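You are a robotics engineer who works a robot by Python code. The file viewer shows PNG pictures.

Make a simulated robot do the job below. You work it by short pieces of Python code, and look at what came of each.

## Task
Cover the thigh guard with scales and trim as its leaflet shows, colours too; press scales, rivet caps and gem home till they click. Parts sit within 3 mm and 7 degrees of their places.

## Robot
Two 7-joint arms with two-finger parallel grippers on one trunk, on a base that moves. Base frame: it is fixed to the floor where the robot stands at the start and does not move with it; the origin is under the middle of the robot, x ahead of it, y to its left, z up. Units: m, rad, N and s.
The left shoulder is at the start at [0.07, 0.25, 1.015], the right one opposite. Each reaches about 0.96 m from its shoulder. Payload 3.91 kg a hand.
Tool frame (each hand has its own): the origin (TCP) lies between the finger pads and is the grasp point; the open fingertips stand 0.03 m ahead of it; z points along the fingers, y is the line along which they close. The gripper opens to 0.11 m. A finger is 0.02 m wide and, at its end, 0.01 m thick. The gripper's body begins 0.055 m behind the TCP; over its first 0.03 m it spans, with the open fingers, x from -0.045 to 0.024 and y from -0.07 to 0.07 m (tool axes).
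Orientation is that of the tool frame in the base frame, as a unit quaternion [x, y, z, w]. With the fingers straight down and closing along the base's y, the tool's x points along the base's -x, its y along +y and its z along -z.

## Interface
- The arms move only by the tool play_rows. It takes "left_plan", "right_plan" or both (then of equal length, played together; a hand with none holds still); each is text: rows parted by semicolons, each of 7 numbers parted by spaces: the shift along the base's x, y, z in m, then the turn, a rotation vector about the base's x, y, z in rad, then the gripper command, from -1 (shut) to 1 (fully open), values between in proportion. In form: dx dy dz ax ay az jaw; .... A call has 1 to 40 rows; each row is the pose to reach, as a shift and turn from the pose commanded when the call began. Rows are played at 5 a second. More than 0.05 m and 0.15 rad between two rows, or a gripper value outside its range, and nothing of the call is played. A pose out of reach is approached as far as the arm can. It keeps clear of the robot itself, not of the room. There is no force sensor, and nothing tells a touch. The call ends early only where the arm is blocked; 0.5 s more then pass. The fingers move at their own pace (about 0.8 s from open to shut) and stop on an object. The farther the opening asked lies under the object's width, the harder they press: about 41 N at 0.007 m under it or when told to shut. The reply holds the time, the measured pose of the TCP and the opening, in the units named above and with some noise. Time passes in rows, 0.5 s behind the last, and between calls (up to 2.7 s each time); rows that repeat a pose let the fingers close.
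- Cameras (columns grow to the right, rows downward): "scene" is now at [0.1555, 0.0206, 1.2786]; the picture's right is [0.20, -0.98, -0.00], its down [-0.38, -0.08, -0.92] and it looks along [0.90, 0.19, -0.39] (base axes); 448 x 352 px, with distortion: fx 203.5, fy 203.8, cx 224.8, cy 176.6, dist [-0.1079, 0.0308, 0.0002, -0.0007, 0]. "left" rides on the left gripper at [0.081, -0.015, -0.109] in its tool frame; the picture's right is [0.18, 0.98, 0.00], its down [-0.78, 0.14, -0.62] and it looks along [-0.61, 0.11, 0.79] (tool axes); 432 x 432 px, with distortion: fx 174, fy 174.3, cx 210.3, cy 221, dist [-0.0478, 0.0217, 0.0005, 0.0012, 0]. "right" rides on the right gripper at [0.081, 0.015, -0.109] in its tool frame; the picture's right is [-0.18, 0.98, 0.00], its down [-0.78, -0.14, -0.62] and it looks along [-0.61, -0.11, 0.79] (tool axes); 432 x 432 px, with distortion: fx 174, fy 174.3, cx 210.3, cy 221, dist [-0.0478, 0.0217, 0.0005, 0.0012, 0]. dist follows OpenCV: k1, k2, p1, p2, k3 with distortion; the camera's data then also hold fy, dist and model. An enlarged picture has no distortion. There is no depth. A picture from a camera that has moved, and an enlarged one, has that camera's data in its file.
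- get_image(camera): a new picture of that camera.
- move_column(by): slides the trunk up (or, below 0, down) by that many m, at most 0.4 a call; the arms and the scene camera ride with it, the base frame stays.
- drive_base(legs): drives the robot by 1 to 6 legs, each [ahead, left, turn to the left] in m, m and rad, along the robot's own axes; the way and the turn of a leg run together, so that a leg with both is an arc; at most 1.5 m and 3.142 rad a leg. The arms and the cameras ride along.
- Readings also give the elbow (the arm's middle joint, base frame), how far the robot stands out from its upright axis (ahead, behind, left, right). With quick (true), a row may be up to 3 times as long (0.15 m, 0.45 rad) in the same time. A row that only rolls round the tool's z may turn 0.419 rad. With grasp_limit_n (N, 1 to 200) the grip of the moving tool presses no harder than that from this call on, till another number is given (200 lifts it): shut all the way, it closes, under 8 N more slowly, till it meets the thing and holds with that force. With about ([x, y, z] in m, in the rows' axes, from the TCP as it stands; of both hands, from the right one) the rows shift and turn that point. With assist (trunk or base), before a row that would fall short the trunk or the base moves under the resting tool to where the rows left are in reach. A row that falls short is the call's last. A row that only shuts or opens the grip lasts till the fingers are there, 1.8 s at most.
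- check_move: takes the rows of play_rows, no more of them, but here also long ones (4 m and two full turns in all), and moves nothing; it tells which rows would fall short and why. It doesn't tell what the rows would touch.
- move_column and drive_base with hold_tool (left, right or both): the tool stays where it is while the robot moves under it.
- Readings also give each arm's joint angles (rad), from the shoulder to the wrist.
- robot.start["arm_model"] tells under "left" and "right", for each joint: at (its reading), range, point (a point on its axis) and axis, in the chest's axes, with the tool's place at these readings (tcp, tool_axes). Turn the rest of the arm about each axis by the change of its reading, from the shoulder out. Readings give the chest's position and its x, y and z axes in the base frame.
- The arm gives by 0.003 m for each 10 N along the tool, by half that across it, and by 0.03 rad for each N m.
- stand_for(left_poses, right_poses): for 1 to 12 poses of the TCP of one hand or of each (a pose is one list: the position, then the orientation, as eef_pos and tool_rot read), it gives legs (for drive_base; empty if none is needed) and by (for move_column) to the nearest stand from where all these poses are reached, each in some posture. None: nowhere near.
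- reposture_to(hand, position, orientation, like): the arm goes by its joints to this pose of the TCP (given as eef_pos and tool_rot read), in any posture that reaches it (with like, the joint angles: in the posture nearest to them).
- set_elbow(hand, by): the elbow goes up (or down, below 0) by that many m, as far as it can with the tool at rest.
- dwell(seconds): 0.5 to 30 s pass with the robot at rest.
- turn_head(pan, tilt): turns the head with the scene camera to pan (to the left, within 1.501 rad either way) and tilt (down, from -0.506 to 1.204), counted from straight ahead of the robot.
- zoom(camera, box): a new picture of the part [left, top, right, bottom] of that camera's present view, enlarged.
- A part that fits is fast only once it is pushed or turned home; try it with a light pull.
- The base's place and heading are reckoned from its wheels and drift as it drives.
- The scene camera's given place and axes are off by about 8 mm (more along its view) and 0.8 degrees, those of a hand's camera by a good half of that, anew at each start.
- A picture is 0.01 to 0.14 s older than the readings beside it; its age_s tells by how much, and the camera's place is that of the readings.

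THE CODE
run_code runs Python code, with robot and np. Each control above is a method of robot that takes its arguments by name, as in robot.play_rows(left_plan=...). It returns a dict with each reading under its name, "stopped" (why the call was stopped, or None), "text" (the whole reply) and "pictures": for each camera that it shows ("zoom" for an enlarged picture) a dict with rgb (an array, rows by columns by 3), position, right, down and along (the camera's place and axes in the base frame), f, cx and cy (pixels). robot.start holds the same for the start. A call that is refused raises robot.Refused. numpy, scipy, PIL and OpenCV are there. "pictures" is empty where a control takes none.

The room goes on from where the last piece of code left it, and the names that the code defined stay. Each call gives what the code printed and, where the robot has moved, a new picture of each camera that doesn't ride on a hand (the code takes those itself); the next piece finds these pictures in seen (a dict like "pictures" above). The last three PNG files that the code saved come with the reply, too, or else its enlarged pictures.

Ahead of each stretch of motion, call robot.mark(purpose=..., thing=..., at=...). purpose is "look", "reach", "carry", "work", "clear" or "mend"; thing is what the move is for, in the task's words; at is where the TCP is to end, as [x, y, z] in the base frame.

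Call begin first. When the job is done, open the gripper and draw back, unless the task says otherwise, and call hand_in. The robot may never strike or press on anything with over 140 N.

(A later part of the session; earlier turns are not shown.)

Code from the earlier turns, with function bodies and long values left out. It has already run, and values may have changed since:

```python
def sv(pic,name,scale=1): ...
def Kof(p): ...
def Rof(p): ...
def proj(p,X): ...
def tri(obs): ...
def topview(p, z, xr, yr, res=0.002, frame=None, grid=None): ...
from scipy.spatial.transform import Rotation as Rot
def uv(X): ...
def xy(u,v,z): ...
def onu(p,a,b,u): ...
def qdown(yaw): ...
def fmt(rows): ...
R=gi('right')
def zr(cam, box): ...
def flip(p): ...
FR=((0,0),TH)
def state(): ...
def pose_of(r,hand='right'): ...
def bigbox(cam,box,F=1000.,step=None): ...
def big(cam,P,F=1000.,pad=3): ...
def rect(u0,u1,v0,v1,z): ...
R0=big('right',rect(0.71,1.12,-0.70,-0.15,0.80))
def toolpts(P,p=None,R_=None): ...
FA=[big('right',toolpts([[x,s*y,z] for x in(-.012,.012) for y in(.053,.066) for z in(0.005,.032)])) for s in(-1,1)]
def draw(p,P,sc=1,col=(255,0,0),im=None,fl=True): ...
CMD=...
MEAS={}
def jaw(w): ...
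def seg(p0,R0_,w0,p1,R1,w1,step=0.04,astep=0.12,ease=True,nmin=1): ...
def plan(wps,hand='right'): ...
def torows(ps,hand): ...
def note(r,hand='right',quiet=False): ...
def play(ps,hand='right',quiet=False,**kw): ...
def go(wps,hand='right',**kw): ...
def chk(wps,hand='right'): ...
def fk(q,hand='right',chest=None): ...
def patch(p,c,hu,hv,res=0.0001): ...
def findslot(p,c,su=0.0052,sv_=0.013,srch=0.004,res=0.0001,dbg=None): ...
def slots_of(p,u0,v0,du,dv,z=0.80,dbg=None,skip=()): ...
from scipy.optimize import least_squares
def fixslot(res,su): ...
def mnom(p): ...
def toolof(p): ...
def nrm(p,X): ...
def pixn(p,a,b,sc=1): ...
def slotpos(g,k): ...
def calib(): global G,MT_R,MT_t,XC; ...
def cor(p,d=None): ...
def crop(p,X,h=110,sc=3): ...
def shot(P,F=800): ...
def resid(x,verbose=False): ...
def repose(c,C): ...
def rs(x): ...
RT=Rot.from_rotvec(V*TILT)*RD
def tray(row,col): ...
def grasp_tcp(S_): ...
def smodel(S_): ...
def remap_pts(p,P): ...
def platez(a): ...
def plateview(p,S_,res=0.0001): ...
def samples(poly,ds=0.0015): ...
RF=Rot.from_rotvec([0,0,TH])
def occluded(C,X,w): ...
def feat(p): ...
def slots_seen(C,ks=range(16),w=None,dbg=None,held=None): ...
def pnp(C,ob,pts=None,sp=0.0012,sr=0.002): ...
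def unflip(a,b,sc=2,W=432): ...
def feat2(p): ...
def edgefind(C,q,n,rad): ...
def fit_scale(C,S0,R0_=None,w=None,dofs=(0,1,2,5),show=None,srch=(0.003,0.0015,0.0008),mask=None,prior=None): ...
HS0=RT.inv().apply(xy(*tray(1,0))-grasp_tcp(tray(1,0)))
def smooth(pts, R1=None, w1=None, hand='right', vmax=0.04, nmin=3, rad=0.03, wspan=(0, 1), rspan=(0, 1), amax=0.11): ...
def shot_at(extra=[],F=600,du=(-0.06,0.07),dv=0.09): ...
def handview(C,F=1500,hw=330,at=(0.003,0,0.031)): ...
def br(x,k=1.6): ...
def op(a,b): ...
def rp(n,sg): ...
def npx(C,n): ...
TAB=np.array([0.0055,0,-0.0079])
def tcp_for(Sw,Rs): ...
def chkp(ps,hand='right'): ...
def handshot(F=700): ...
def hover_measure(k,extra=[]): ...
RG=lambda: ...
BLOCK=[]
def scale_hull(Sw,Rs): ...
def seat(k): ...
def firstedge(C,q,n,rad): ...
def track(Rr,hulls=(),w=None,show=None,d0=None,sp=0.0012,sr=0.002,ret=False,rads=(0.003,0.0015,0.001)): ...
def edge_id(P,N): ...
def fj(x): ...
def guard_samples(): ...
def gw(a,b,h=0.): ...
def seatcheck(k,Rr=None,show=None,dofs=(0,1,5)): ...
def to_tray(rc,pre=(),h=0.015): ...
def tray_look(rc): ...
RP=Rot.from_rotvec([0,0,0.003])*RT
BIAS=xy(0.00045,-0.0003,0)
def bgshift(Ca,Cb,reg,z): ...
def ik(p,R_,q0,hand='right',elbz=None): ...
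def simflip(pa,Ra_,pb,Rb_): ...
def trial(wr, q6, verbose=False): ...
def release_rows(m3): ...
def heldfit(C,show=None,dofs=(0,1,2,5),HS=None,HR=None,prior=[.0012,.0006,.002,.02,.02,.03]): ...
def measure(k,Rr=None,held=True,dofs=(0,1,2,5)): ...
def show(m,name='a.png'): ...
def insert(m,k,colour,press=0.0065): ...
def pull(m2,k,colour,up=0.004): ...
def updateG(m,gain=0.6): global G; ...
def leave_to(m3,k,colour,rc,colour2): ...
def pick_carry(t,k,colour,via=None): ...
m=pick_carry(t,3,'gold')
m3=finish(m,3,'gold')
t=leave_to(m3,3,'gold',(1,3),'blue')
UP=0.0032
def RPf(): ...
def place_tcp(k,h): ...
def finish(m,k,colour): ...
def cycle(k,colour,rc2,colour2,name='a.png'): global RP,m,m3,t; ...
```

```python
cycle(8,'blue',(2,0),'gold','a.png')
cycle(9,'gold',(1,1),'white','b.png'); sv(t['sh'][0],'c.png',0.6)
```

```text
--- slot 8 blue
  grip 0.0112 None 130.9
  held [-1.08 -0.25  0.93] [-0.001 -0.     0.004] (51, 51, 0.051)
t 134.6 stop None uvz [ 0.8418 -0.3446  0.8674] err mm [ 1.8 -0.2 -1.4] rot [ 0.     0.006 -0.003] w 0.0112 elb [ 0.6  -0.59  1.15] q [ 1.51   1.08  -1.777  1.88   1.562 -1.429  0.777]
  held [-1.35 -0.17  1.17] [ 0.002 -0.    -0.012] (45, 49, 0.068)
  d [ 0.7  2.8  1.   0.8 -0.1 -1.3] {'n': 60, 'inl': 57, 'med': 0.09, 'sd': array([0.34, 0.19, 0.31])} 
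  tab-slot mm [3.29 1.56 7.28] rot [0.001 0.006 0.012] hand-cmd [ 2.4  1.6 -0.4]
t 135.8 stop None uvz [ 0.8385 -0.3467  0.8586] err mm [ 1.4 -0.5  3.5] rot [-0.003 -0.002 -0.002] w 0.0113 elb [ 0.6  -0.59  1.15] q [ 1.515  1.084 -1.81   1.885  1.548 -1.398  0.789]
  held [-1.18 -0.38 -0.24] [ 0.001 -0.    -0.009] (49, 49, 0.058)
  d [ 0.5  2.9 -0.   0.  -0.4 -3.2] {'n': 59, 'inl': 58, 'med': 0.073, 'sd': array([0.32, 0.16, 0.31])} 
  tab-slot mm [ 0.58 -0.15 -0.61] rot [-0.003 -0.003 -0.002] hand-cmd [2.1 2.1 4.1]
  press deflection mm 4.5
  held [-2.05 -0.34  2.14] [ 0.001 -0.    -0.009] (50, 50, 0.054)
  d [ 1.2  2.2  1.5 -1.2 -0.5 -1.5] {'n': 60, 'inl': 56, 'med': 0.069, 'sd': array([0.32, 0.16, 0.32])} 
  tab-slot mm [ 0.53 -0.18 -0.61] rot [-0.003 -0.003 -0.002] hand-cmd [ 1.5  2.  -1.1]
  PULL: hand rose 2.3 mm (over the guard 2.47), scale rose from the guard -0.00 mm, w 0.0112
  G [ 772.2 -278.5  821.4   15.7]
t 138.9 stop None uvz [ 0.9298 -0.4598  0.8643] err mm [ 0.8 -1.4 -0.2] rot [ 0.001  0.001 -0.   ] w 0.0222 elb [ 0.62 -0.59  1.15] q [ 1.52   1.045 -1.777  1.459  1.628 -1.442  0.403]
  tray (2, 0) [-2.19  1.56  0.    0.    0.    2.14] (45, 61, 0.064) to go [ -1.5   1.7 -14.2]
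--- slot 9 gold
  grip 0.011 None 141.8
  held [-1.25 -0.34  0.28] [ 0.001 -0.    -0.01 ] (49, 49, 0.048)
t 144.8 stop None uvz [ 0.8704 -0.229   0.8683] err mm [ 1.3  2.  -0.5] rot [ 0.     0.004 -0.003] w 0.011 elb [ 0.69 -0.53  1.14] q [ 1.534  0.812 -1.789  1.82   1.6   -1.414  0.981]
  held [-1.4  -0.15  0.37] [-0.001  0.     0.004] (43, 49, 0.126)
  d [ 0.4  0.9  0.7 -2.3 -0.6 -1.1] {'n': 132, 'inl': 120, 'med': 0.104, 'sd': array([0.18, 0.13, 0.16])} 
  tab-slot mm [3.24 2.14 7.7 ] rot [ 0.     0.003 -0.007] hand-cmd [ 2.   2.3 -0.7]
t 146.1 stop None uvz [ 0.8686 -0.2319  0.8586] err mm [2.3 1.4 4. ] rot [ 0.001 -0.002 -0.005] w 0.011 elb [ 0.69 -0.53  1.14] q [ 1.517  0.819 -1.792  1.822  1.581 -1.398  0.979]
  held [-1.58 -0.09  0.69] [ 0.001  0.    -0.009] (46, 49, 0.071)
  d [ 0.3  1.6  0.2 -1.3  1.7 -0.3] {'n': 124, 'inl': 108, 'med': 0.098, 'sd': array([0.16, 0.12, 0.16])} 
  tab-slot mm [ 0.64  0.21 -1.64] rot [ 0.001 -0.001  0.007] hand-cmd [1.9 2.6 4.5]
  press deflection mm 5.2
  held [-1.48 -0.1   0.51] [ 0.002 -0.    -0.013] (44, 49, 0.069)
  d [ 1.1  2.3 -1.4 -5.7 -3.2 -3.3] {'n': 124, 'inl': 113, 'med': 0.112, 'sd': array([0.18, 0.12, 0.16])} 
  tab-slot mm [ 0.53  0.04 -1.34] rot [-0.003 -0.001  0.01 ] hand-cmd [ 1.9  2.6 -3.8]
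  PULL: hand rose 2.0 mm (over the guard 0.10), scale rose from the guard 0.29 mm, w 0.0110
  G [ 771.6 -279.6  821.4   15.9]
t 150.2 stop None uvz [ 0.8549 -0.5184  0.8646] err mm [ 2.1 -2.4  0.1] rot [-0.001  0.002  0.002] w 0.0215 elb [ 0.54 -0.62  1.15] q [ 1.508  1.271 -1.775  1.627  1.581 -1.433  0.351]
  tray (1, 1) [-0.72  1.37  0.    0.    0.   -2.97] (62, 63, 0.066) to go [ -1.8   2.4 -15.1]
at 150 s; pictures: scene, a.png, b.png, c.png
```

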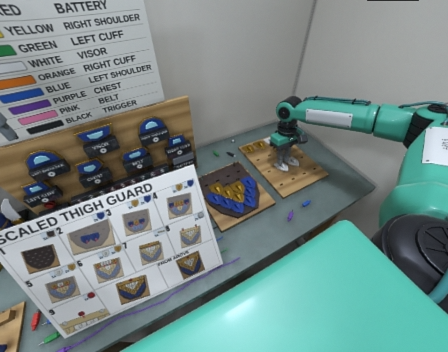

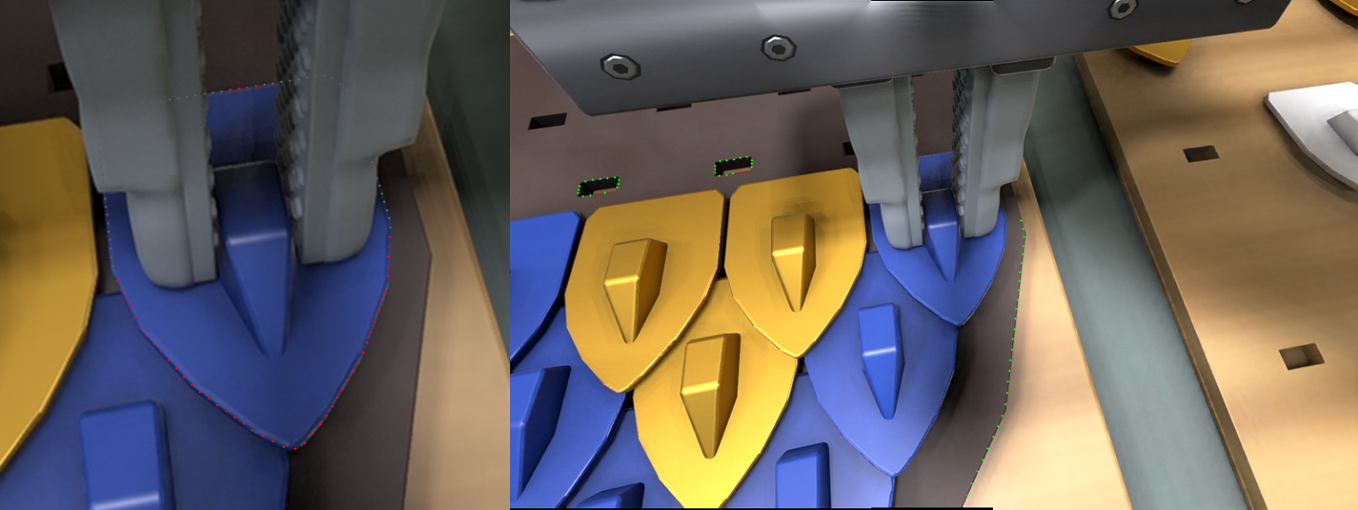

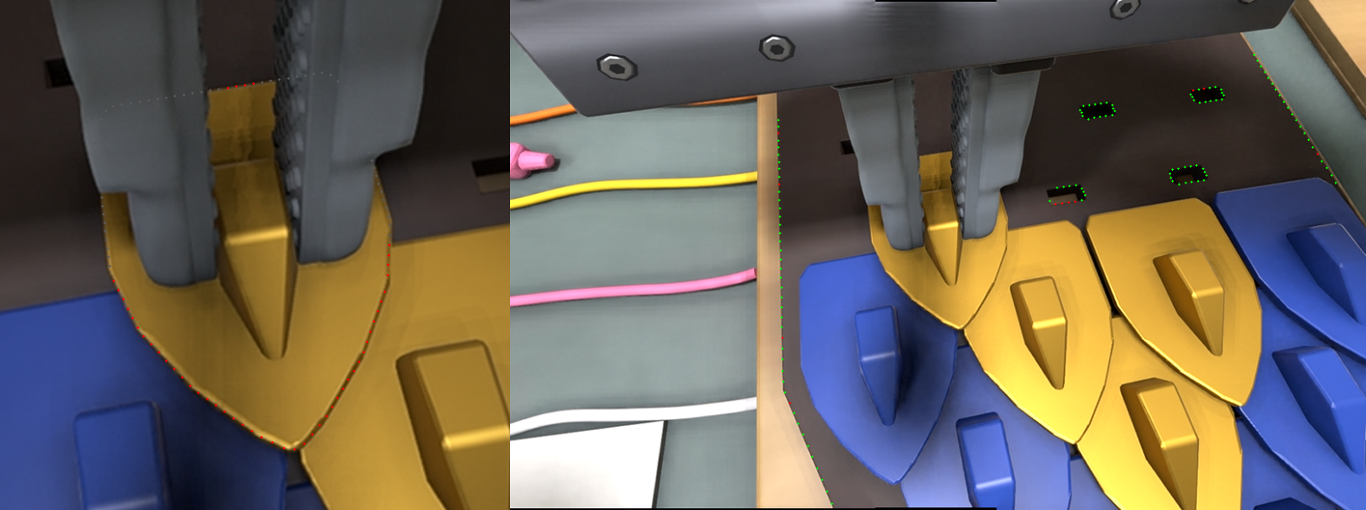

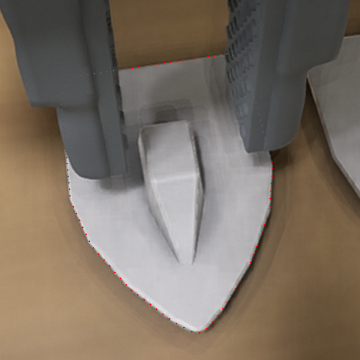

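```python
cycle(10,'white',(2,2),'gold','a.png')
cycle(11,'gold',(3,0),'gold','b.png')
```

```text
--- slot 10 white
  grip 0.0114 None 152.0
  held [ 0.52 -0.23 -0.27] [ 0.001 -0.    -0.009] (50, 51, 0.041)
t 155.1 stop None uvz [ 0.8662 -0.2764  0.8675] err mm [-3.   1.6 -1.3] rot [ 0.001 -0.001 -0.003] w 0.0114 elb [ 0.66 -0.55  1.15] q [ 1.545  0.913 -1.801  1.833  1.595 -1.412  0.89 ]
  held [ 0.53 -0.23 -0.33] [ 0. -0. -0.] (52, 52, 0.071)
  d [ 0.3 -0.6 -0.6  0.7  1.7 -4.9] {'n': 130, 'inl': 121, 'med': 0.1, 'sd': array([0.12, 0.18, 0.06])} 
  tab-slot mm [-1.93  0.35  7.52] rot [ 0.003 -0.001 -0.003] hand-cmd [-1.5  0.4 -1.9]
t 156.4 stop None uvz [ 0.8702 -0.2771  0.8598] err mm [-1.4  1.6  5. ] rot [ 0.002  0.001 -0.001] w 0.0114 elb [ 0.66 -0.55  1.14] q [ 1.527  0.902 -1.803  1.81   1.587 -1.403  0.88 ]
  held [ 0.37 -0.21 -0.24] [ 0.    -0.    -0.001] (51, 51, 0.054)
  d [ 1.2 -0.8  0.5  2.2  1.4 -1.8] {'n': 124, 'inl': 112, 'med': 0.103, 'sd': array([0.11, 0.17, 0.06])} 
  tab-slot mm [ 0.53 -0.23 -0.8 ] rot [0.005 0.001 0.   ] hand-cmd [-1.5  0.4  3.9]
  press deflection mm 5.8
  held [-0.74 -0.15  5.4 ] [ 0.     0.    -0.001] (51, 51, 0.076)
  d [-1.7 -1.4  0.   2.  -0.5 -1.9] {'n': 131, 'inl': 126, 'med': 0.1, 'sd': array([0.12, 0.18, 0.06])} 
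  tab-slot mm [ 0.59 -0.17 -0.91] rot [ 0.003 -0.002  0.003] hand-cmd [-1.9  0.4  0.6]
  PULL: hand rose 5.5 mm (over the guard 5.63), scale rose from the guard -0.11 mm, w 0.0108
  G [ 770.9 -278.8  821.4   16.9]
t 160.8 stop None uvz [ 0.9278 -0.5744  0.8612] err mm [-0.7  0.  -3.3] rot [-0.003  0.002  0.004] w 0.0223 elb [ 0.59 -0.6   1.14] q [ 1.531  1.112 -1.808  1.244  1.656 -1.438  0.117]
  tray (2, 2) [ 0.52  1.27  0.    0.    0.   -7.63] (52, 58, 0.166) to go [  0.7   2.3 -11.1]
--- slot 11 gold
  grip 0.0106 None 162.8
  held [-0.31 -0.32  0.81] [ 0.001  0.    -0.006] (45, 50, 0.048)
t 166.0 stop None uvz [ 0.8679 -0.3212  0.8706] err mm [-1.3  1.9  1.8] rot [ 0.002  0.001 -0.002] w 0.0106 elb [ 0.63 -0.57  1.15] q [ 1.557  0.99  -1.813  1.812  1.599 -1.417  0.792]
  held [-0.43 -0.25  0.99] [ 0.001  0.    -0.011] (46, 49, 0.062)
  d [-2.8 -1.1 -0.4 -0.1  1.1  0.2] {'n': 72, 'inl': 62, 'med': 0.126, 'sd': array([0.32, 0.23, 0.22])} 
  tab-slot mm [-1.85  2.63  9.26] rot [ 0.003 -0.003  0.012] hand-cmd [-2.2  2.7  1.3]
t 167.3 stop None uvz [ 0.8718 -0.3234  0.8596] err mm [0.2 2.7 6.5] rot [ 0.003  0.001 -0.003] w 0.0105 elb [ 0.64 -0.57  1.15] q [ 1.534  0.983 -1.812  1.785  1.592 -1.403  0.782]
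  held [-0.6  -0.2   1.19] [ 0.001 -0.    -0.004] (48, 50, 0.061)
  d [-2.1  0.  -0.1  0.2  1.  -0.5] {'n': 69, 'inl': 65, 'med': 0.09, 'sd': array([0.28, 0.21, 0.21])} 
  tab-slot mm [ 0.76 -0.09 -1.07] rot [ 0.003  0.002 -0.004] hand-cmd [-1.9  2.9  6.9]
  press deflection mm 5.6
  held [-0.65 -0.2   1.28] [ 0.    -0.    -0.004] (48, 50, 0.049)
  d [-2.4 -0.  -0.3 -0.9  0.3  1.3] {'n': 68, 'inl': 67, 'med': 0.067, 'sd': array([0.28, 0.21, 0.21])} 
  tab-slot mm [ 0.66 -0.14 -1.11] rot [ 0.003  0.004 -0.005] hand-cmd [-2.   2.8 -1.9]
  PULL: hand rose 0.2 mm (over the guard 0.05), scale rose from the guard -0.04 mm, w 0.0106
  G [ 772.5 -279.3  821.4   17.2]
t 170.6 stop None uvz [ 1.0061 -0.4594  0.8639] err mm [ 1.  -0.6 -0.6] rot [ 0.002 -0.003  0.004] w 0.0216 elb [ 0.68 -0.54  1.14] q [ 1.518  0.852 -1.777  1.129  1.681 -1.459  0.262]
  tray (3, 0) [-0.29  0.86  0.    0.    0.    0.28] (52, 63, 0.077) to go [ -2.2   2.1 -13.5]
at 171 s; pictures: scene, a.png, b.png
```

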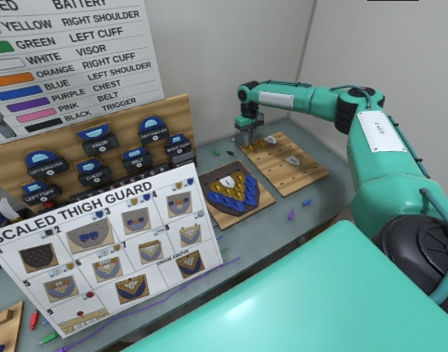

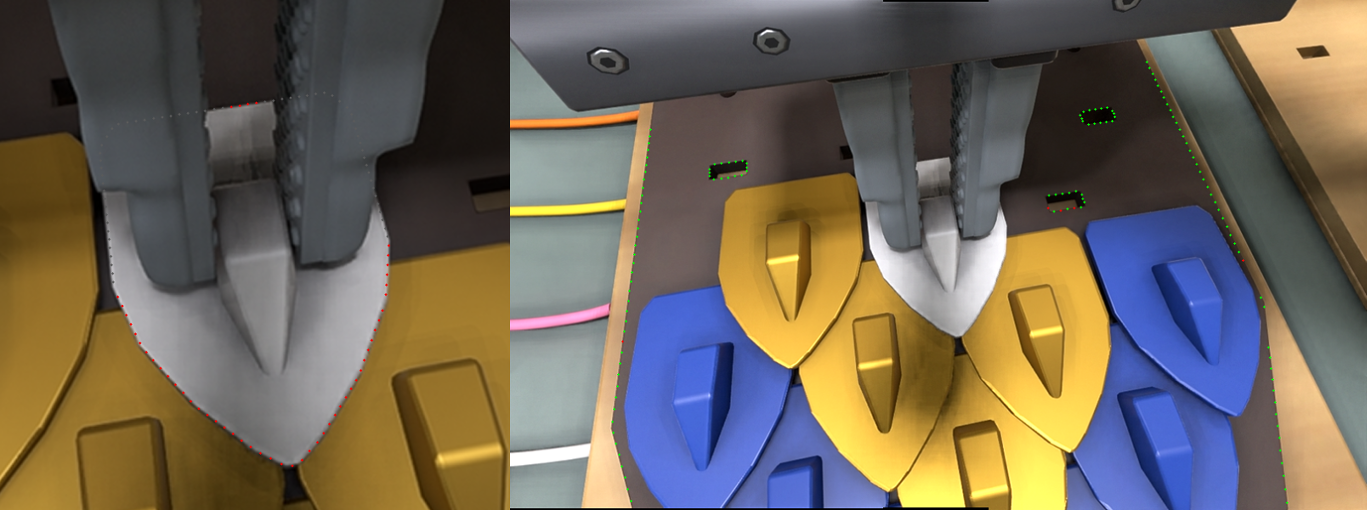

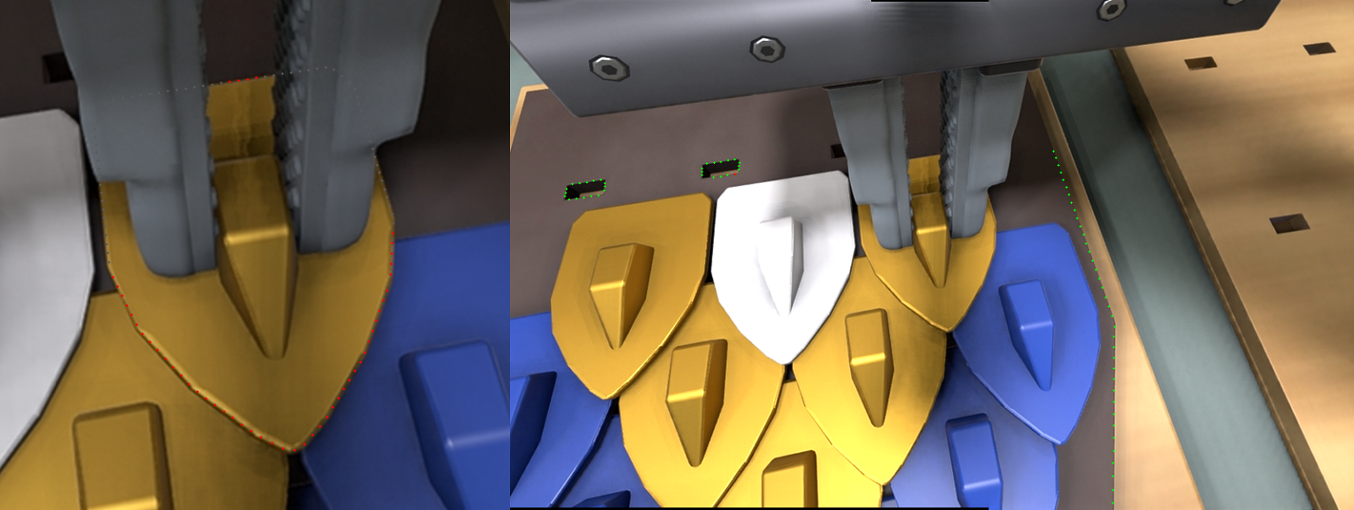

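```python
RW=bigbox('right',[200,90,432,290],F=500); RW['m']=MEAS['right']; CW=cor(RW)
sv(flip(CW),'a.png',1.3)
SW=big('scene',rect(0.93,1.13,-0.46,-0.1,0.80)+rect(0.95,1.1,-0.26,-0.1,1.12),F=1000); sv(SW,'b.png',1.3)
C0=cor(R0,XC[17:23]); print(CW['rgb'].shape,SW['rgb'].shape)
Rw0=cor(R); sv(flip(Rw0)[150:290,60:260],'c.png',6)
```

```text
(587, 676, 3) (630, 653, 3)
at 171 s; pictures: a.png, b.png, c.png
```

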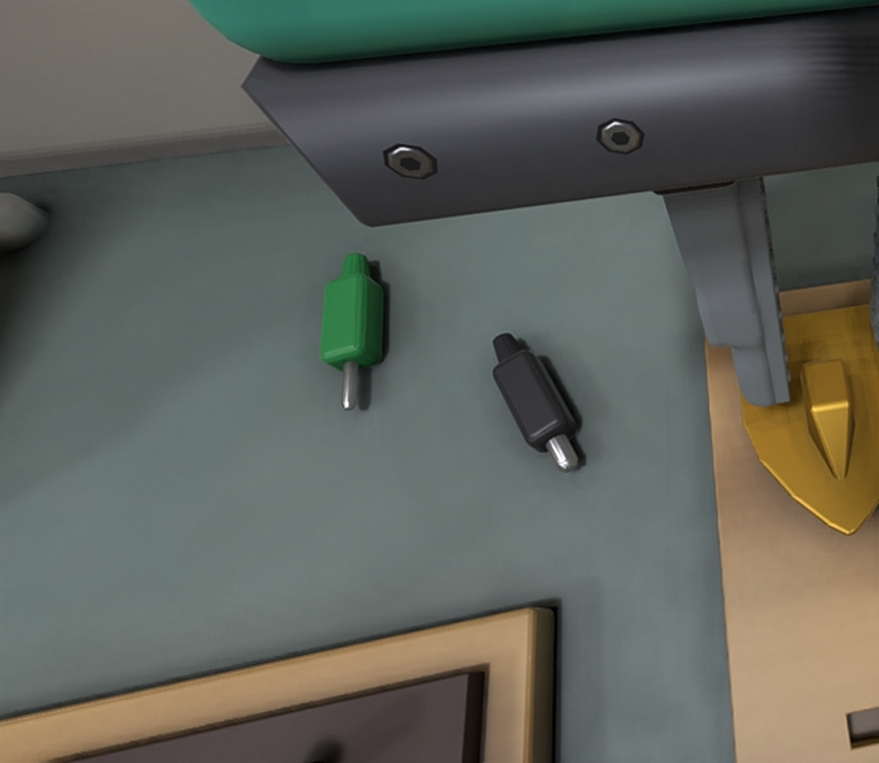

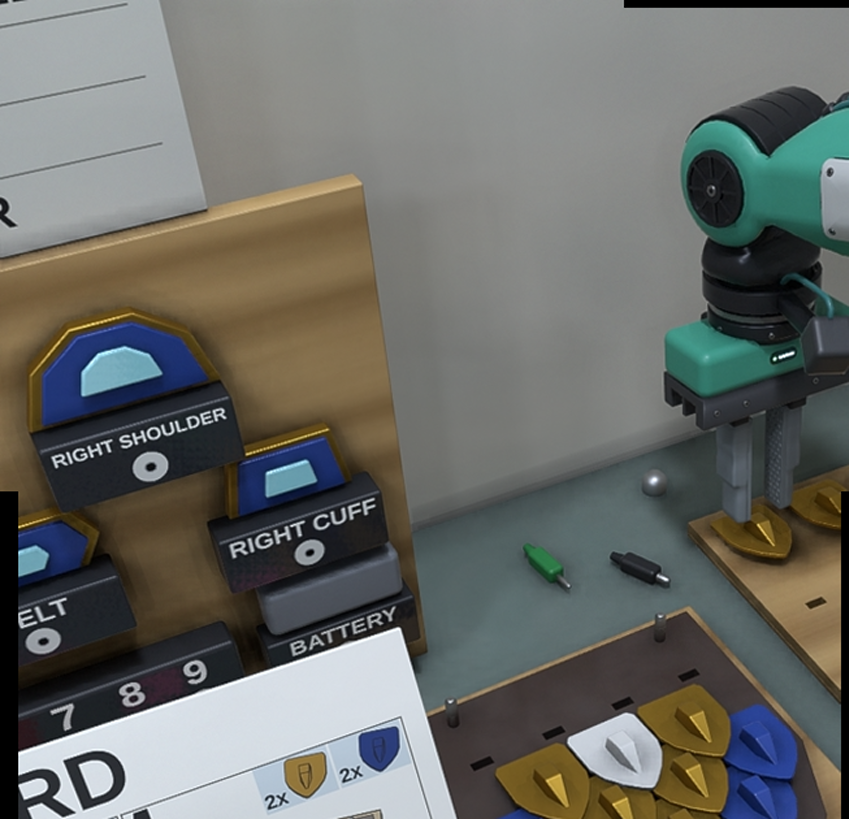

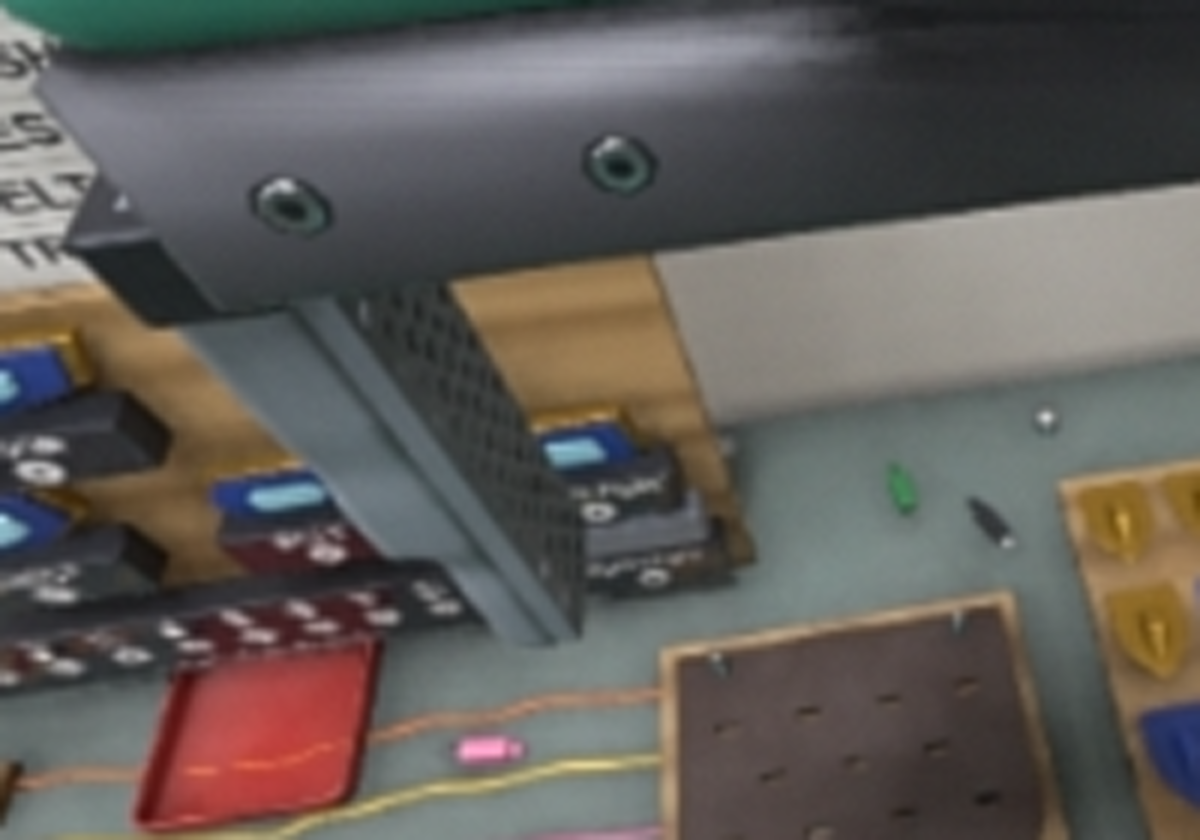

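```python
def px(a,b,sc): return ((a+.5)/sc-.5,(b+.5)/sc-.5)
def adj(p,x):
    q=dict(p); M=Rof(p)@Rot.from_rotvec(x[3:]).as_matrix(); q.update(position=np.array(p['position'])+Rof(p)@x[:3],right=M[:,0],down=M[:,1],along=M[:,2]); return q
ST=big('scene',rect(0.70,1.05,-0.68,-0.17,0.81),F=1200)
# tray slots by search in the scene picture
def trayslot(r,c): return xy(*tray(r,c))+RF.apply(TAB)
K3=[(SW,px(*q,1.3),slotpos(G,k)) for k,q in((12,(483,764)),(13,(553,733)),(14,(622,703)),(15,(689,674)))]+[(SW,px(815,602,1.3),trayslot(2,0))]
def fs(x): return np.r_[np.concatenate([(proj(adj(p,x),X)[0]-q)/0.7 for p,q,X in K3]),x[:3]/0.009,x[3:]/0.014]
xs=least_squares(fs,np.zeros(6),x_scale=1e-3).x
for r_,c_ in((0,0),(0,1),(0,2),(0,3),(1,0),(1,3),(2,3),(2,2),(3,3)):
    v=findslot(adj(ST,xs),uv(trayslot(r_,c_)),su=0.0058,sv_=0.0128); print(r_,c_,np.round((v[0]-uv(trayslot(r_,c_)))*1e3,1),np.round(np.array(v[1])*1e3,1),round(v[2],2))
    if abs(v[1][1]-0.0128)<0.0015: K3.append((ST,proj(adj(ST,xs),xy(*v[0]))[0],trayslot(r_,c_)))
s_=least_squares(fs,np.zeros(6),x_scale=1e-3); XS=s_.x; print(XS,np.round(s_.fun,1))
SWc=adj(SW,XS); F1=cor(FA[1],XC[17:23])
def T(*obs): X,e=tri(obs); return uv(X),np.round(np.array(e)*1e3,1)
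print('cuff socket',T((F1,*px(232,344,1.5)),(SWc,*px(309,552,1.3))))
print('cuff top right',T((F1,*px(116,398,1.5)),(SWc,*px(381,494,1.3))))
print('board BR',T((F1,*px(5,267,1.5)),(SWc,*px(426,652,1.3))))
print('cap2',T((F1,*px(46,433,1.5)),(CW,CW['rgb'].shape[1]-1-px(10,220,1.3)[0],CW['rgb'].shape[0]-1-px(10,220,1.3)[1])))
for u_ in(1.0,1.02,1.04,1.06): print(u_,'TR',onu(SWc,*px(362,182,1.3),u_),'shoulder socket',onu(SWc,*px(150,467,1.3),u_-0.03))
sv(topview(C0,0.805,(0.92,1.15),(-0.50,-0.12),0.0003,frame=FR,grid=0.02),'a.png')
```

```text
0 0 [-1.9  0.8  0. ] [ 5.9 13.2] 0.61
0 1 [-3.3  0.5  0. ] [ 6.1 13.1] 0.55
0 2 [-1.9 -0.2  0. ] [ 5.9 12.9] 0.59
0 3 [-2.  -0.5  0. ] [ 5.8 13.2] 0.62
1 0 [-1.7  2.5  0. ] [ 5.8 11.2] 0.58
1 3 [-1.8 -0.1  0. ] [ 5.7 12.8] 0.6
2 3 [-1.7 -0.3  0. ] [ 5.8 12.8] 0.59
2 2 [-1.5 -0.1  0. ] [ 5.8 12.9] 0.65
3 3 [-1. -1.  0.] [ 5.6 12.9] 0.55
[-0.0035 -0.0018 -0.0023  0.0145  0.0079 -0.0028] [-1.9 -0.7  0.5  0.   0.7  1.   0.1  2.2  1.4 -0.8  1.  -0.7 -1.3 -2.1 -0.1  0.7 -0.5  1.2  0.3  0.3  0.1 -0.3  0.3 -0.5 -0.2  0.  -0.4 -0.2 -0.3  1.   0.6
 -0.2]
cuff socket (array([ 0.9972, -0.1598,  0.9219]), array([0.3, 0.3]))
cuff top right (array([ 1.0017, -0.2059,  0.9398]), array([1.1, 1.1]))
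board BR (array([ 1.0181, -0.2244,  0.7966]), array([0.1, 0.1]))
cap2 (array([ 1.1053, -0.2112,  0.805 ]), array([0.5, 0.5]))
1.0 TR [ 1.     -0.2167  1.1112] shoulder socket [ 0.97   -0.0909  1.0212]
1.02 TR [ 1.02   -0.2234  1.1011] shoulder socket [ 0.99  -0.093  1.007]
1.04 TR [ 1.04   -0.2301  1.0911] shoulder socket [ 1.01   -0.0951  0.9928]
1.06 TR [ 1.06   -0.2368  1.081 ] shoulder socket [ 1.03   -0.0973  0.9787]
at 171 s; pictures: a.png
```

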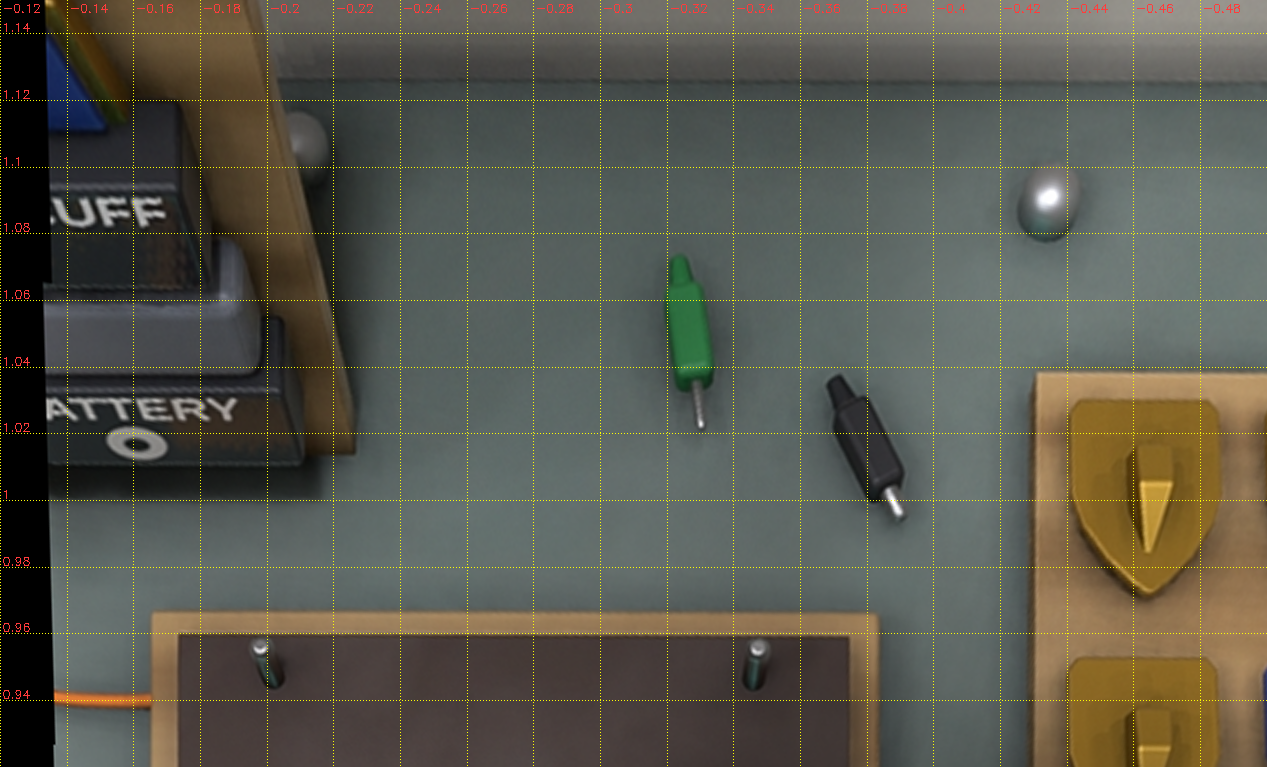

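```python
POST=[(0.1635,0.0725),(0.1635,-0.0725)]
def posthulls(): return [np.vstack([gw(a+np.array([-1,-1,1,1])*0.004,b+np.array([-1,1,1,-1])*0.004,h) for h in(0,0.021)]) for a,b in POST]
def cycle(k,colour,rc2,colour2,name='a.png',via=None):
    global t,m,m3,RP
    if t['o'][3][0]<38 or max(abs(uv(t['d'])[:2]))>0.005: sv(t['sh'][0],name); raise RuntimeError('check the tray look')
    print('--- slot',k,colour); RP=RPf(); BLOCK[:]=posthulls()
    m=pick_carry(t,k,colour,via); m3=finish(m,k,colour); show(m3,name)
    if rc2 is not None: t=leave_to(m3,k,colour,rc2,colour2)
cycle(12,'gold',(1,2),'white','a.png',via=[xy(0.905,-0.34,0.9)])
```

```text
--- slot 12 gold
  grip 0.0109 None 172.6
  held [-1.52 -0.32  0.88] [ 0.001 -0.    -0.004] (46, 49, 0.042)
t 176.1 stop None uvz [ 0.8988 -0.2069  0.8684] err mm [-2.1  1.2 -0.4] rot [ 0.002 -0.001 -0.   ] w 0.0109 elb [ 0.71 -0.5   1.14] q [ 1.522  0.728 -1.768  1.717  1.611 -1.422  0.958]
  held [-1.7 -0.   1. ] [-0.001  0.     0.006] (45, 49, 0.111)
  d [-0.6 -0.9 -0.2  3.1 -4.7 -2.3] {'n': 109, 'inl': 99, 'med': 0.117, 'sd': array([0.2 , 0.13, 0.28])} 
  tab-slot mm [0.3  0.91 8.17] rot [ 0.004 -0.006 -0.007] hand-cmd [-1.5  0.7  0.4]
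t 177.3 stop None uvz [ 0.8999 -0.2089  0.8592] err mm [-1.2  0.4  5. ] rot [ 0.003 -0.003 -0.007] w 0.011 elb [ 0.71 -0.5   1.14] q [ 1.525  0.724 -1.794  1.709  1.611 -1.396  0.953]
  held [-1.82 -0.14  0.44] [-0.  0.  0.] (46, 49, 0.075)
  d [ 0.1 -0.1  1.3  2.5 -4.8 -2.6] {'n': 110, 'inl': 96, 'med': 0.093, 'sd': array([0.19, 0.1 , 0.26])} 
  tab-slot mm [ 1.    0.02 -1.68] rot [ 0.004 -0.009 -0.004] hand-cmd [-1.3  1.1  4.7]
  press deflection mm 4.3
  held [-2.02 -0.14  1.64] [ 0.    -0.    -0.002] (46, 49, 0.071)
  d [-0.1  1.1 -0.6  3.7 -4.1 -3. ] {'n': 107, 'inl': 96, 'med': 0.089, 'sd': array([0.2 , 0.1 , 0.26])} 
  tab-slot mm [ 0.97  0.06 -1.64] rot [ 0.004 -0.009  0.003] hand-cmd [-1.3  1.2 -1.6]
  PULL: hand rose 1.8 mm (over the guard 1.25), scale rose from the guard 0.04 mm, w 0.0113
  G [ 772.5 -279.4  821.4   18.6]
t 182.4 stop None uvz [ 0.8525 -0.5741  0.8625] err mm [ 0.1 -0.1 -2. ] rot [0.003 0.003 0.002] w 0.0225 elb [ 0.52 -0.63  1.15] q [ 1.524  1.306 -1.794  1.515  1.604 -1.435  0.202]
  tray (1, 2) [-1.36  2.31  0.    0.    0.   -1.45] (59, 60, 0.035) to go [  0.1   1.8 -12.7]
at 182 s; pictures: scene, a.png
```

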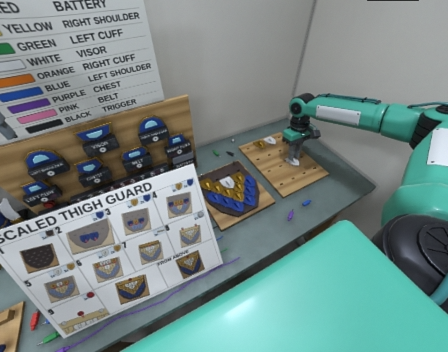

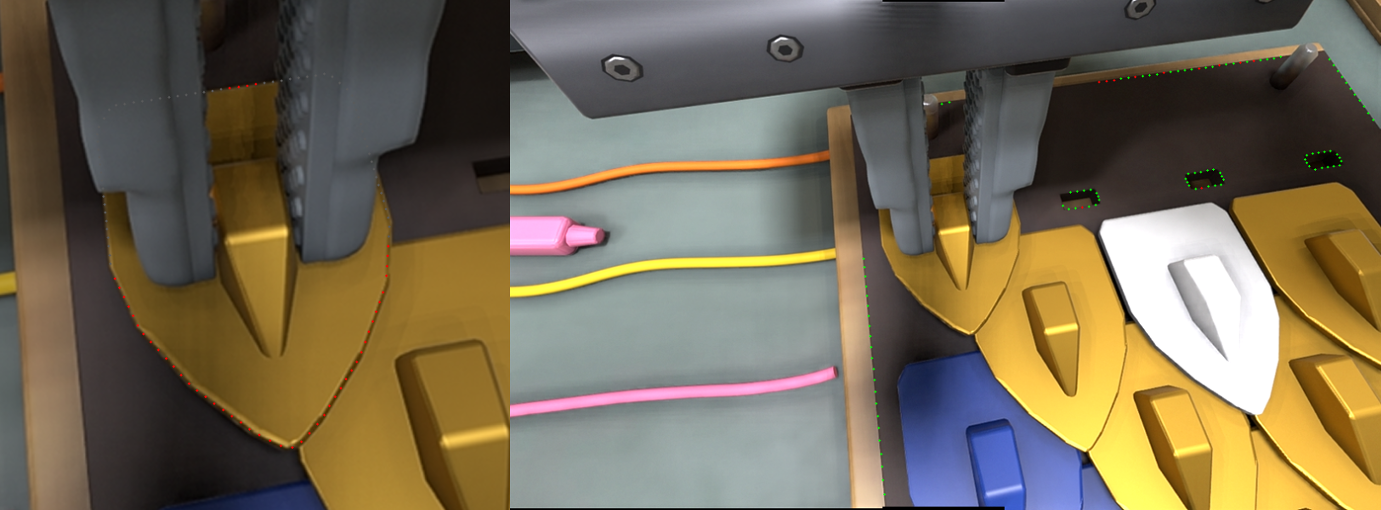

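```python
cycle(13,'white',(3,2),'white','a.png')
cycle(14,'white',(3,1),'gold','b.png',via=[xy(0.915,-0.39,0.9)])
```

```text
--- slot 13 white
  grip 0.0106 None 184.4
  held [ 0.75 -0.18  2.04] [ 0.    -0.    -0.001] (51, 53, 0.068)
t 187.9 stop None uvz [ 0.8991 -0.2547  0.8692] err mm [-2.6 -0.7  0.4] rot [0.005 0.003 0.002] w 0.0106 elb [ 0.69 -0.53  1.15] q [ 1.531  0.815 -1.784  1.717  1.614 -1.419  0.866]
  held [ 0.73 -0.12  2.03] [-0.001 -0.     0.011] (51, 51, 0.084)
  d [ 0.5 -1.6  1.3  0.9 -2.2  0.5] {'n': 121, 'inl': 105, 'med': 0.139, 'sd': array([0.16, 0.18, 0.12])} 
  tab-slot mm [-3.1   0.31  8.21] rot [ 0.005  0.    -0.007] hand-cmd [-2.1  0.3  1.1]
t 189.2 stop None uvz [ 0.9035 -0.2542  0.8608] err mm [-1.7  0.4  6.7] rot [ 0.     0.004 -0.002] w 0.0106 elb [ 0.69 -0.52  1.14] q [ 1.515  0.799 -1.785  1.689  1.607 -1.414  0.853]
  held [ 0.63 -0.15  1.89] [-0.001  0.     0.007] (51, 51, 0.074)
  d [-0.8  0.3 -0.1  1.3 -1.1 -1.6] {'n': 124, 'inl': 116, 'med': 0.093, 'sd': array([0.13, 0.14, 0.1 ])} 
  tab-slot mm [ 0.56 -0.03 -0.73] rot [ 0.002  0.001 -0.005] hand-cmd [-2.1  0.7  6.8]
  press deflection mm 5.6
  held [ 0.72 -0.11  1.72] [-0.001  0.     0.01 ] (52, 52, 0.067)
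  d [-1.6 -0.   0.3 -0.8  0.4 -0. ] {'n': 123, 'inl': 110, 'med': 0.149, 'sd': array([0.14, 0.15, 0.11])} 
  tab-slot mm [ 0.5  -0.05 -0.48] rot [ 0.002  0.005 -0.008] hand-cmd [-1.9  0.6 -2. ]
  PULL: hand rose 0.0 mm (over the guard 0.05), scale rose from the guard 0.25 mm, w 0.0106
  G [ 773.1 -279.9  821.4   19.5]
t 193.5 stop None uvz [ 1.0058 -0.5737  0.8654] err mm [1.3 1.1 0.9] rot [-0.    -0.003 -0.002] w 0.0214 elb [ 0.66 -0.55  1.14] q [ 1.487  0.885 -1.758  0.876  1.689 -1.475 -0.017]
  tray (3, 2) [-1.59  1.99  0.    0.    0.   -6.12] (60, 61, 0.058) to go [ -1.3  -0.4 -16.1]
--- slot 14 white
  grip 0.0108 None 195.8
  held [-0.4  -0.18 -0.62] [ 0.     0.    -0.003] (50, 50, 0.051)
t 199.1 stop None uvz [ 0.9043 -0.2993  0.8662] err mm [ 1.2  1.1 -2.6] rot [-0.002  0.002  0.002] w 0.0108 elb [ 0.67 -0.55  1.15] q [ 1.531  0.89  -1.784  1.698  1.609 -1.428  0.775]
  held [-0.43 -0.2  -0.63] [-0.     0.     0.003] (49, 49, 0.057)
  d [-1.7  0.1  0.1 -1.8 -0.  -0.2] {'n': 119, 'inl': 113, 'med': 0.119, 'sd': array([0.16, 0.2 , 0.1 ])} 
  tab-slot mm [-0.83  0.32  8.23] rot [-0.001  0.001 -0.   ] hand-cmd [-1.3  0.5 -1.3]
t 200.5 stop None uvz [ 0.9038 -0.3     0.8589] err mm [-0.6  1.   4.8] rot [-0.002  0.002  0.004] w 0.0108 elb [ 0.66 -0.55  1.15] q [ 1.513  0.883 -1.784  1.682  1.599 -1.415  0.768]
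  held [-0.8  -0.25 -0.14] [ 0.    -0.    -0.002] (49, 49, 0.051)
  d [-1.9 -1.  -0.   3.2 -0.5  0.5] {'n': 117, 'inl': 108, 'med': 0.115, 'sd': array([0.15, 0.18, 0.11])} 
  tab-slot mm [ 0.61 -0.29 -0.84] rot [ 0.001 -0.001  0.006] hand-cmd [-1.5  0.5  4.9]
  press deflection mm 6.2
  held [-0.71 -0.19 -0.37] [ 0.    -0.    -0.001] (49, 49, 0.062)
  d [-0.5  0.6 -1.6 -0.7  9.6  5. ] {'n': 117, 'inl': 106, 'med': 0.103, 'sd': array([0.15, 0.19, 0.11])} 
  tab-slot mm [ 0.47 -0.18 -0.54] rot [0.    0.006 0.007] hand-cmd [-1.3  0.6 -4.5]
  PULL: hand rose 2.1 mm (over the guard 0.05), scale rose from the guard 0.30 mm, w 0.0108
  G [ 774.8 -279.6  821.4   19.2]
t 204.3 stop None uvz [ 1.0053 -0.5164  0.8645] err mm [ 0.5  0.4 -0. ] rot [-0.002  0.002 -0.002] w 0.022 elb [ 0.67 -0.55  1.14] q [ 1.482  0.88  -1.737  1.019  1.662 -1.477  0.134]
  tray (3, 1) [-1.03  1.34  0.    0.    0.   -7.62] (50, 61, 0.101) to go [ -0.7   1.  -14.7]
at 204 s; pictures: scene, a.png, b.png
```

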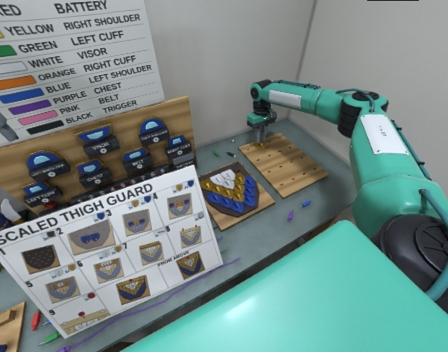

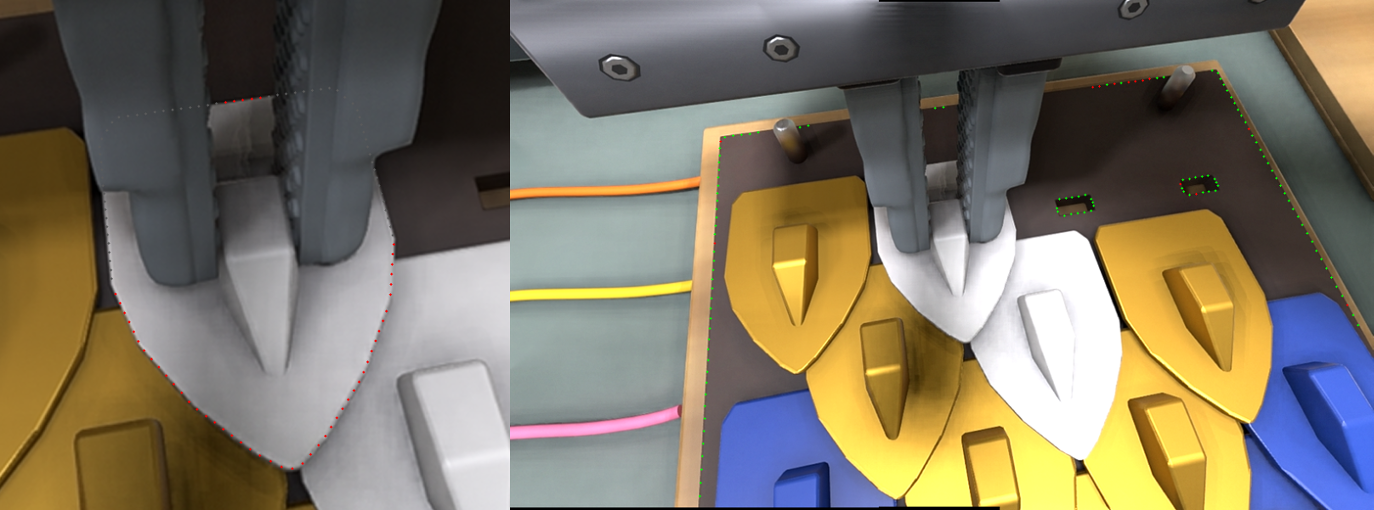

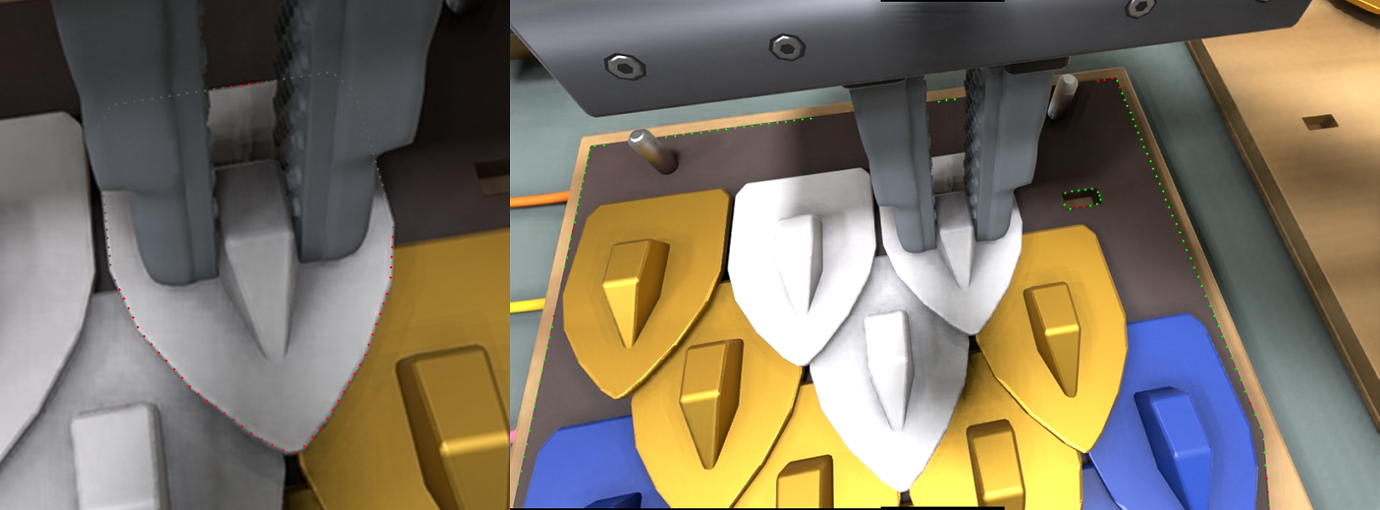

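```python
def shot_at(extra=[],F=600,du=(-0.06,0.07),dv=0.09):
    t_=uv(CMD['right']['p']); return shot(rect(t_[0]+du[0],t_[0]+du[1],t_[1]-0.06,t_[1]+0.17,0.821)+list(extra),F=F)
RP=RPf(); BLOCK[:]=posthulls()
m=pick_carry(t,15,'gold'); show(m)
for k in(14,11,13,8):
    o=fit_scale(m['C'],seat(k)[0]-[0,0,0.0009],seat(k)[1],dofs=(0,1,5),mask=lambda P:P[:,0]<-0.003); print(k,np.round(o[2]*1e3,2),o[3])
```

```text
grip 0.0112 None 206.1
  held [ 0.98 -0.29 -0.06] [ 0.001 -0.    -0.005] (49, 52, 0.047)
t 208.9 stop None uvz [ 0.9043 -0.3458  0.8692] err mm [-1.4  0.3  0.4] rot [-0. -0. -0.] w 0.0112 elb [ 0.64 -0.57  1.15] q [ 1.525  0.965 -1.775  1.676  1.604 -1.436  0.679]
  held [ 0.91 -0.21 -0.03] [ 0.002 -0.    -0.012] (48, 49, 0.056)
  d [ 0.3 -0.1 -0.5  2.3 -2.8  2.3] {'n': 87, 'inl': 77, 'med': 0.131, 'sd': array([0.37, 0.22, 0.38])} 
  tab-slot mm [-2.24  1.19 10.42] rot [ 0.003 -0.004  0.017] hand-cmd [-1.5  1.2  1.3]
14 [0.42 0.37 0.   0.   0.   1.9 ] (47, 47, 0.06)
11 [  0.19   0.05   0.     0.     0.   -22.77] (41, 41, 0.064)
13 [ 0.72  1.04  0.    0.    0.   -8.61] (36, 46, 0.137)
8 [ -0.    -0.01   0.     0.     0.   -20.02] (17, 18, 0.104)
at 209 s; pictures: scene, a.png
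```

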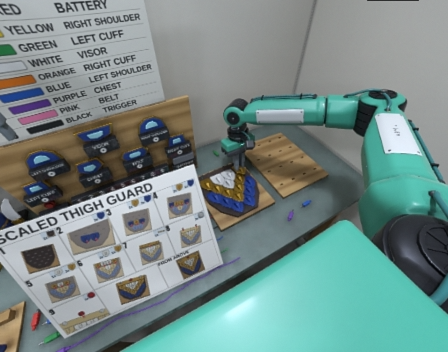

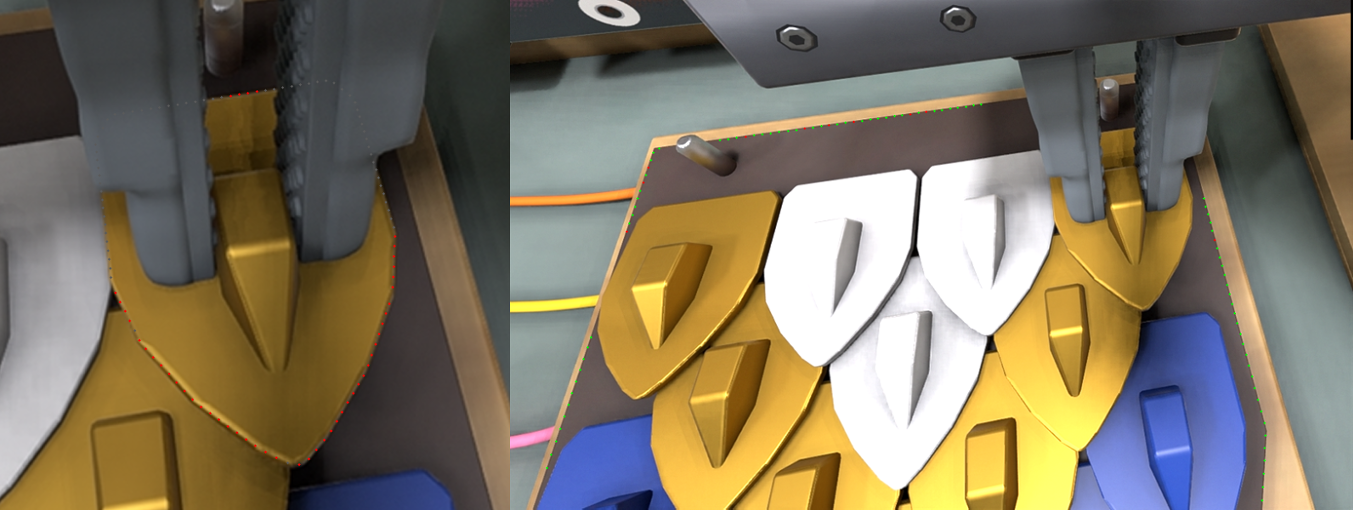

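```python
BIAS=xy(0.0004,0.0,0)
m3=finish(m,15,'gold'); show(m3)
```

```text
t 210.3 stop None uvz [ 0.9092 -0.3444  0.865 ] err mm [ 0.9  2.9 13.1] rot [0.004 0.005 0.002] w 0.0112 elb [ 0.65 -0.56  1.15] q [ 1.545  0.946 -1.812  1.644  1.627 -1.415  0.67 ]
  held [ 0.89 -0.24 -0.17] [ 0.002 -0.    -0.013] (48, 51, 0.058)
  d [ 0.5  0.5  0.2  1.  -4.   1.1] {'n': 83, 'inl': 80, 'med': 0.14, 'sd': array([0.36, 0.23, 0.4 ])} 
  tab-slot mm [1.71 1.97 5.57] rot [ 0.002 -0.     0.006] hand-cmd [-0.1  3.2 13.2]
  press deflection mm 11.9
Traceback (most recent call last):
  File "code76", line 3, in <module>
    m3=finish(m,15,'gold'); show(m3)
  File "code67", line 8, in finish
    if not(abs(o[0])<0.0012 and abs(o[1])<0.001 and o[2]<0.0009 and m2['defl']>0.004): show(m2); raise RuntimeError('check the press')
                                                                                                 ^^^^^^^^^^^^^^^^^^^^^^^^^^^^^^^^^^^^^
RuntimeError: check the press
at 210 s; pictures: scene, a.png
```

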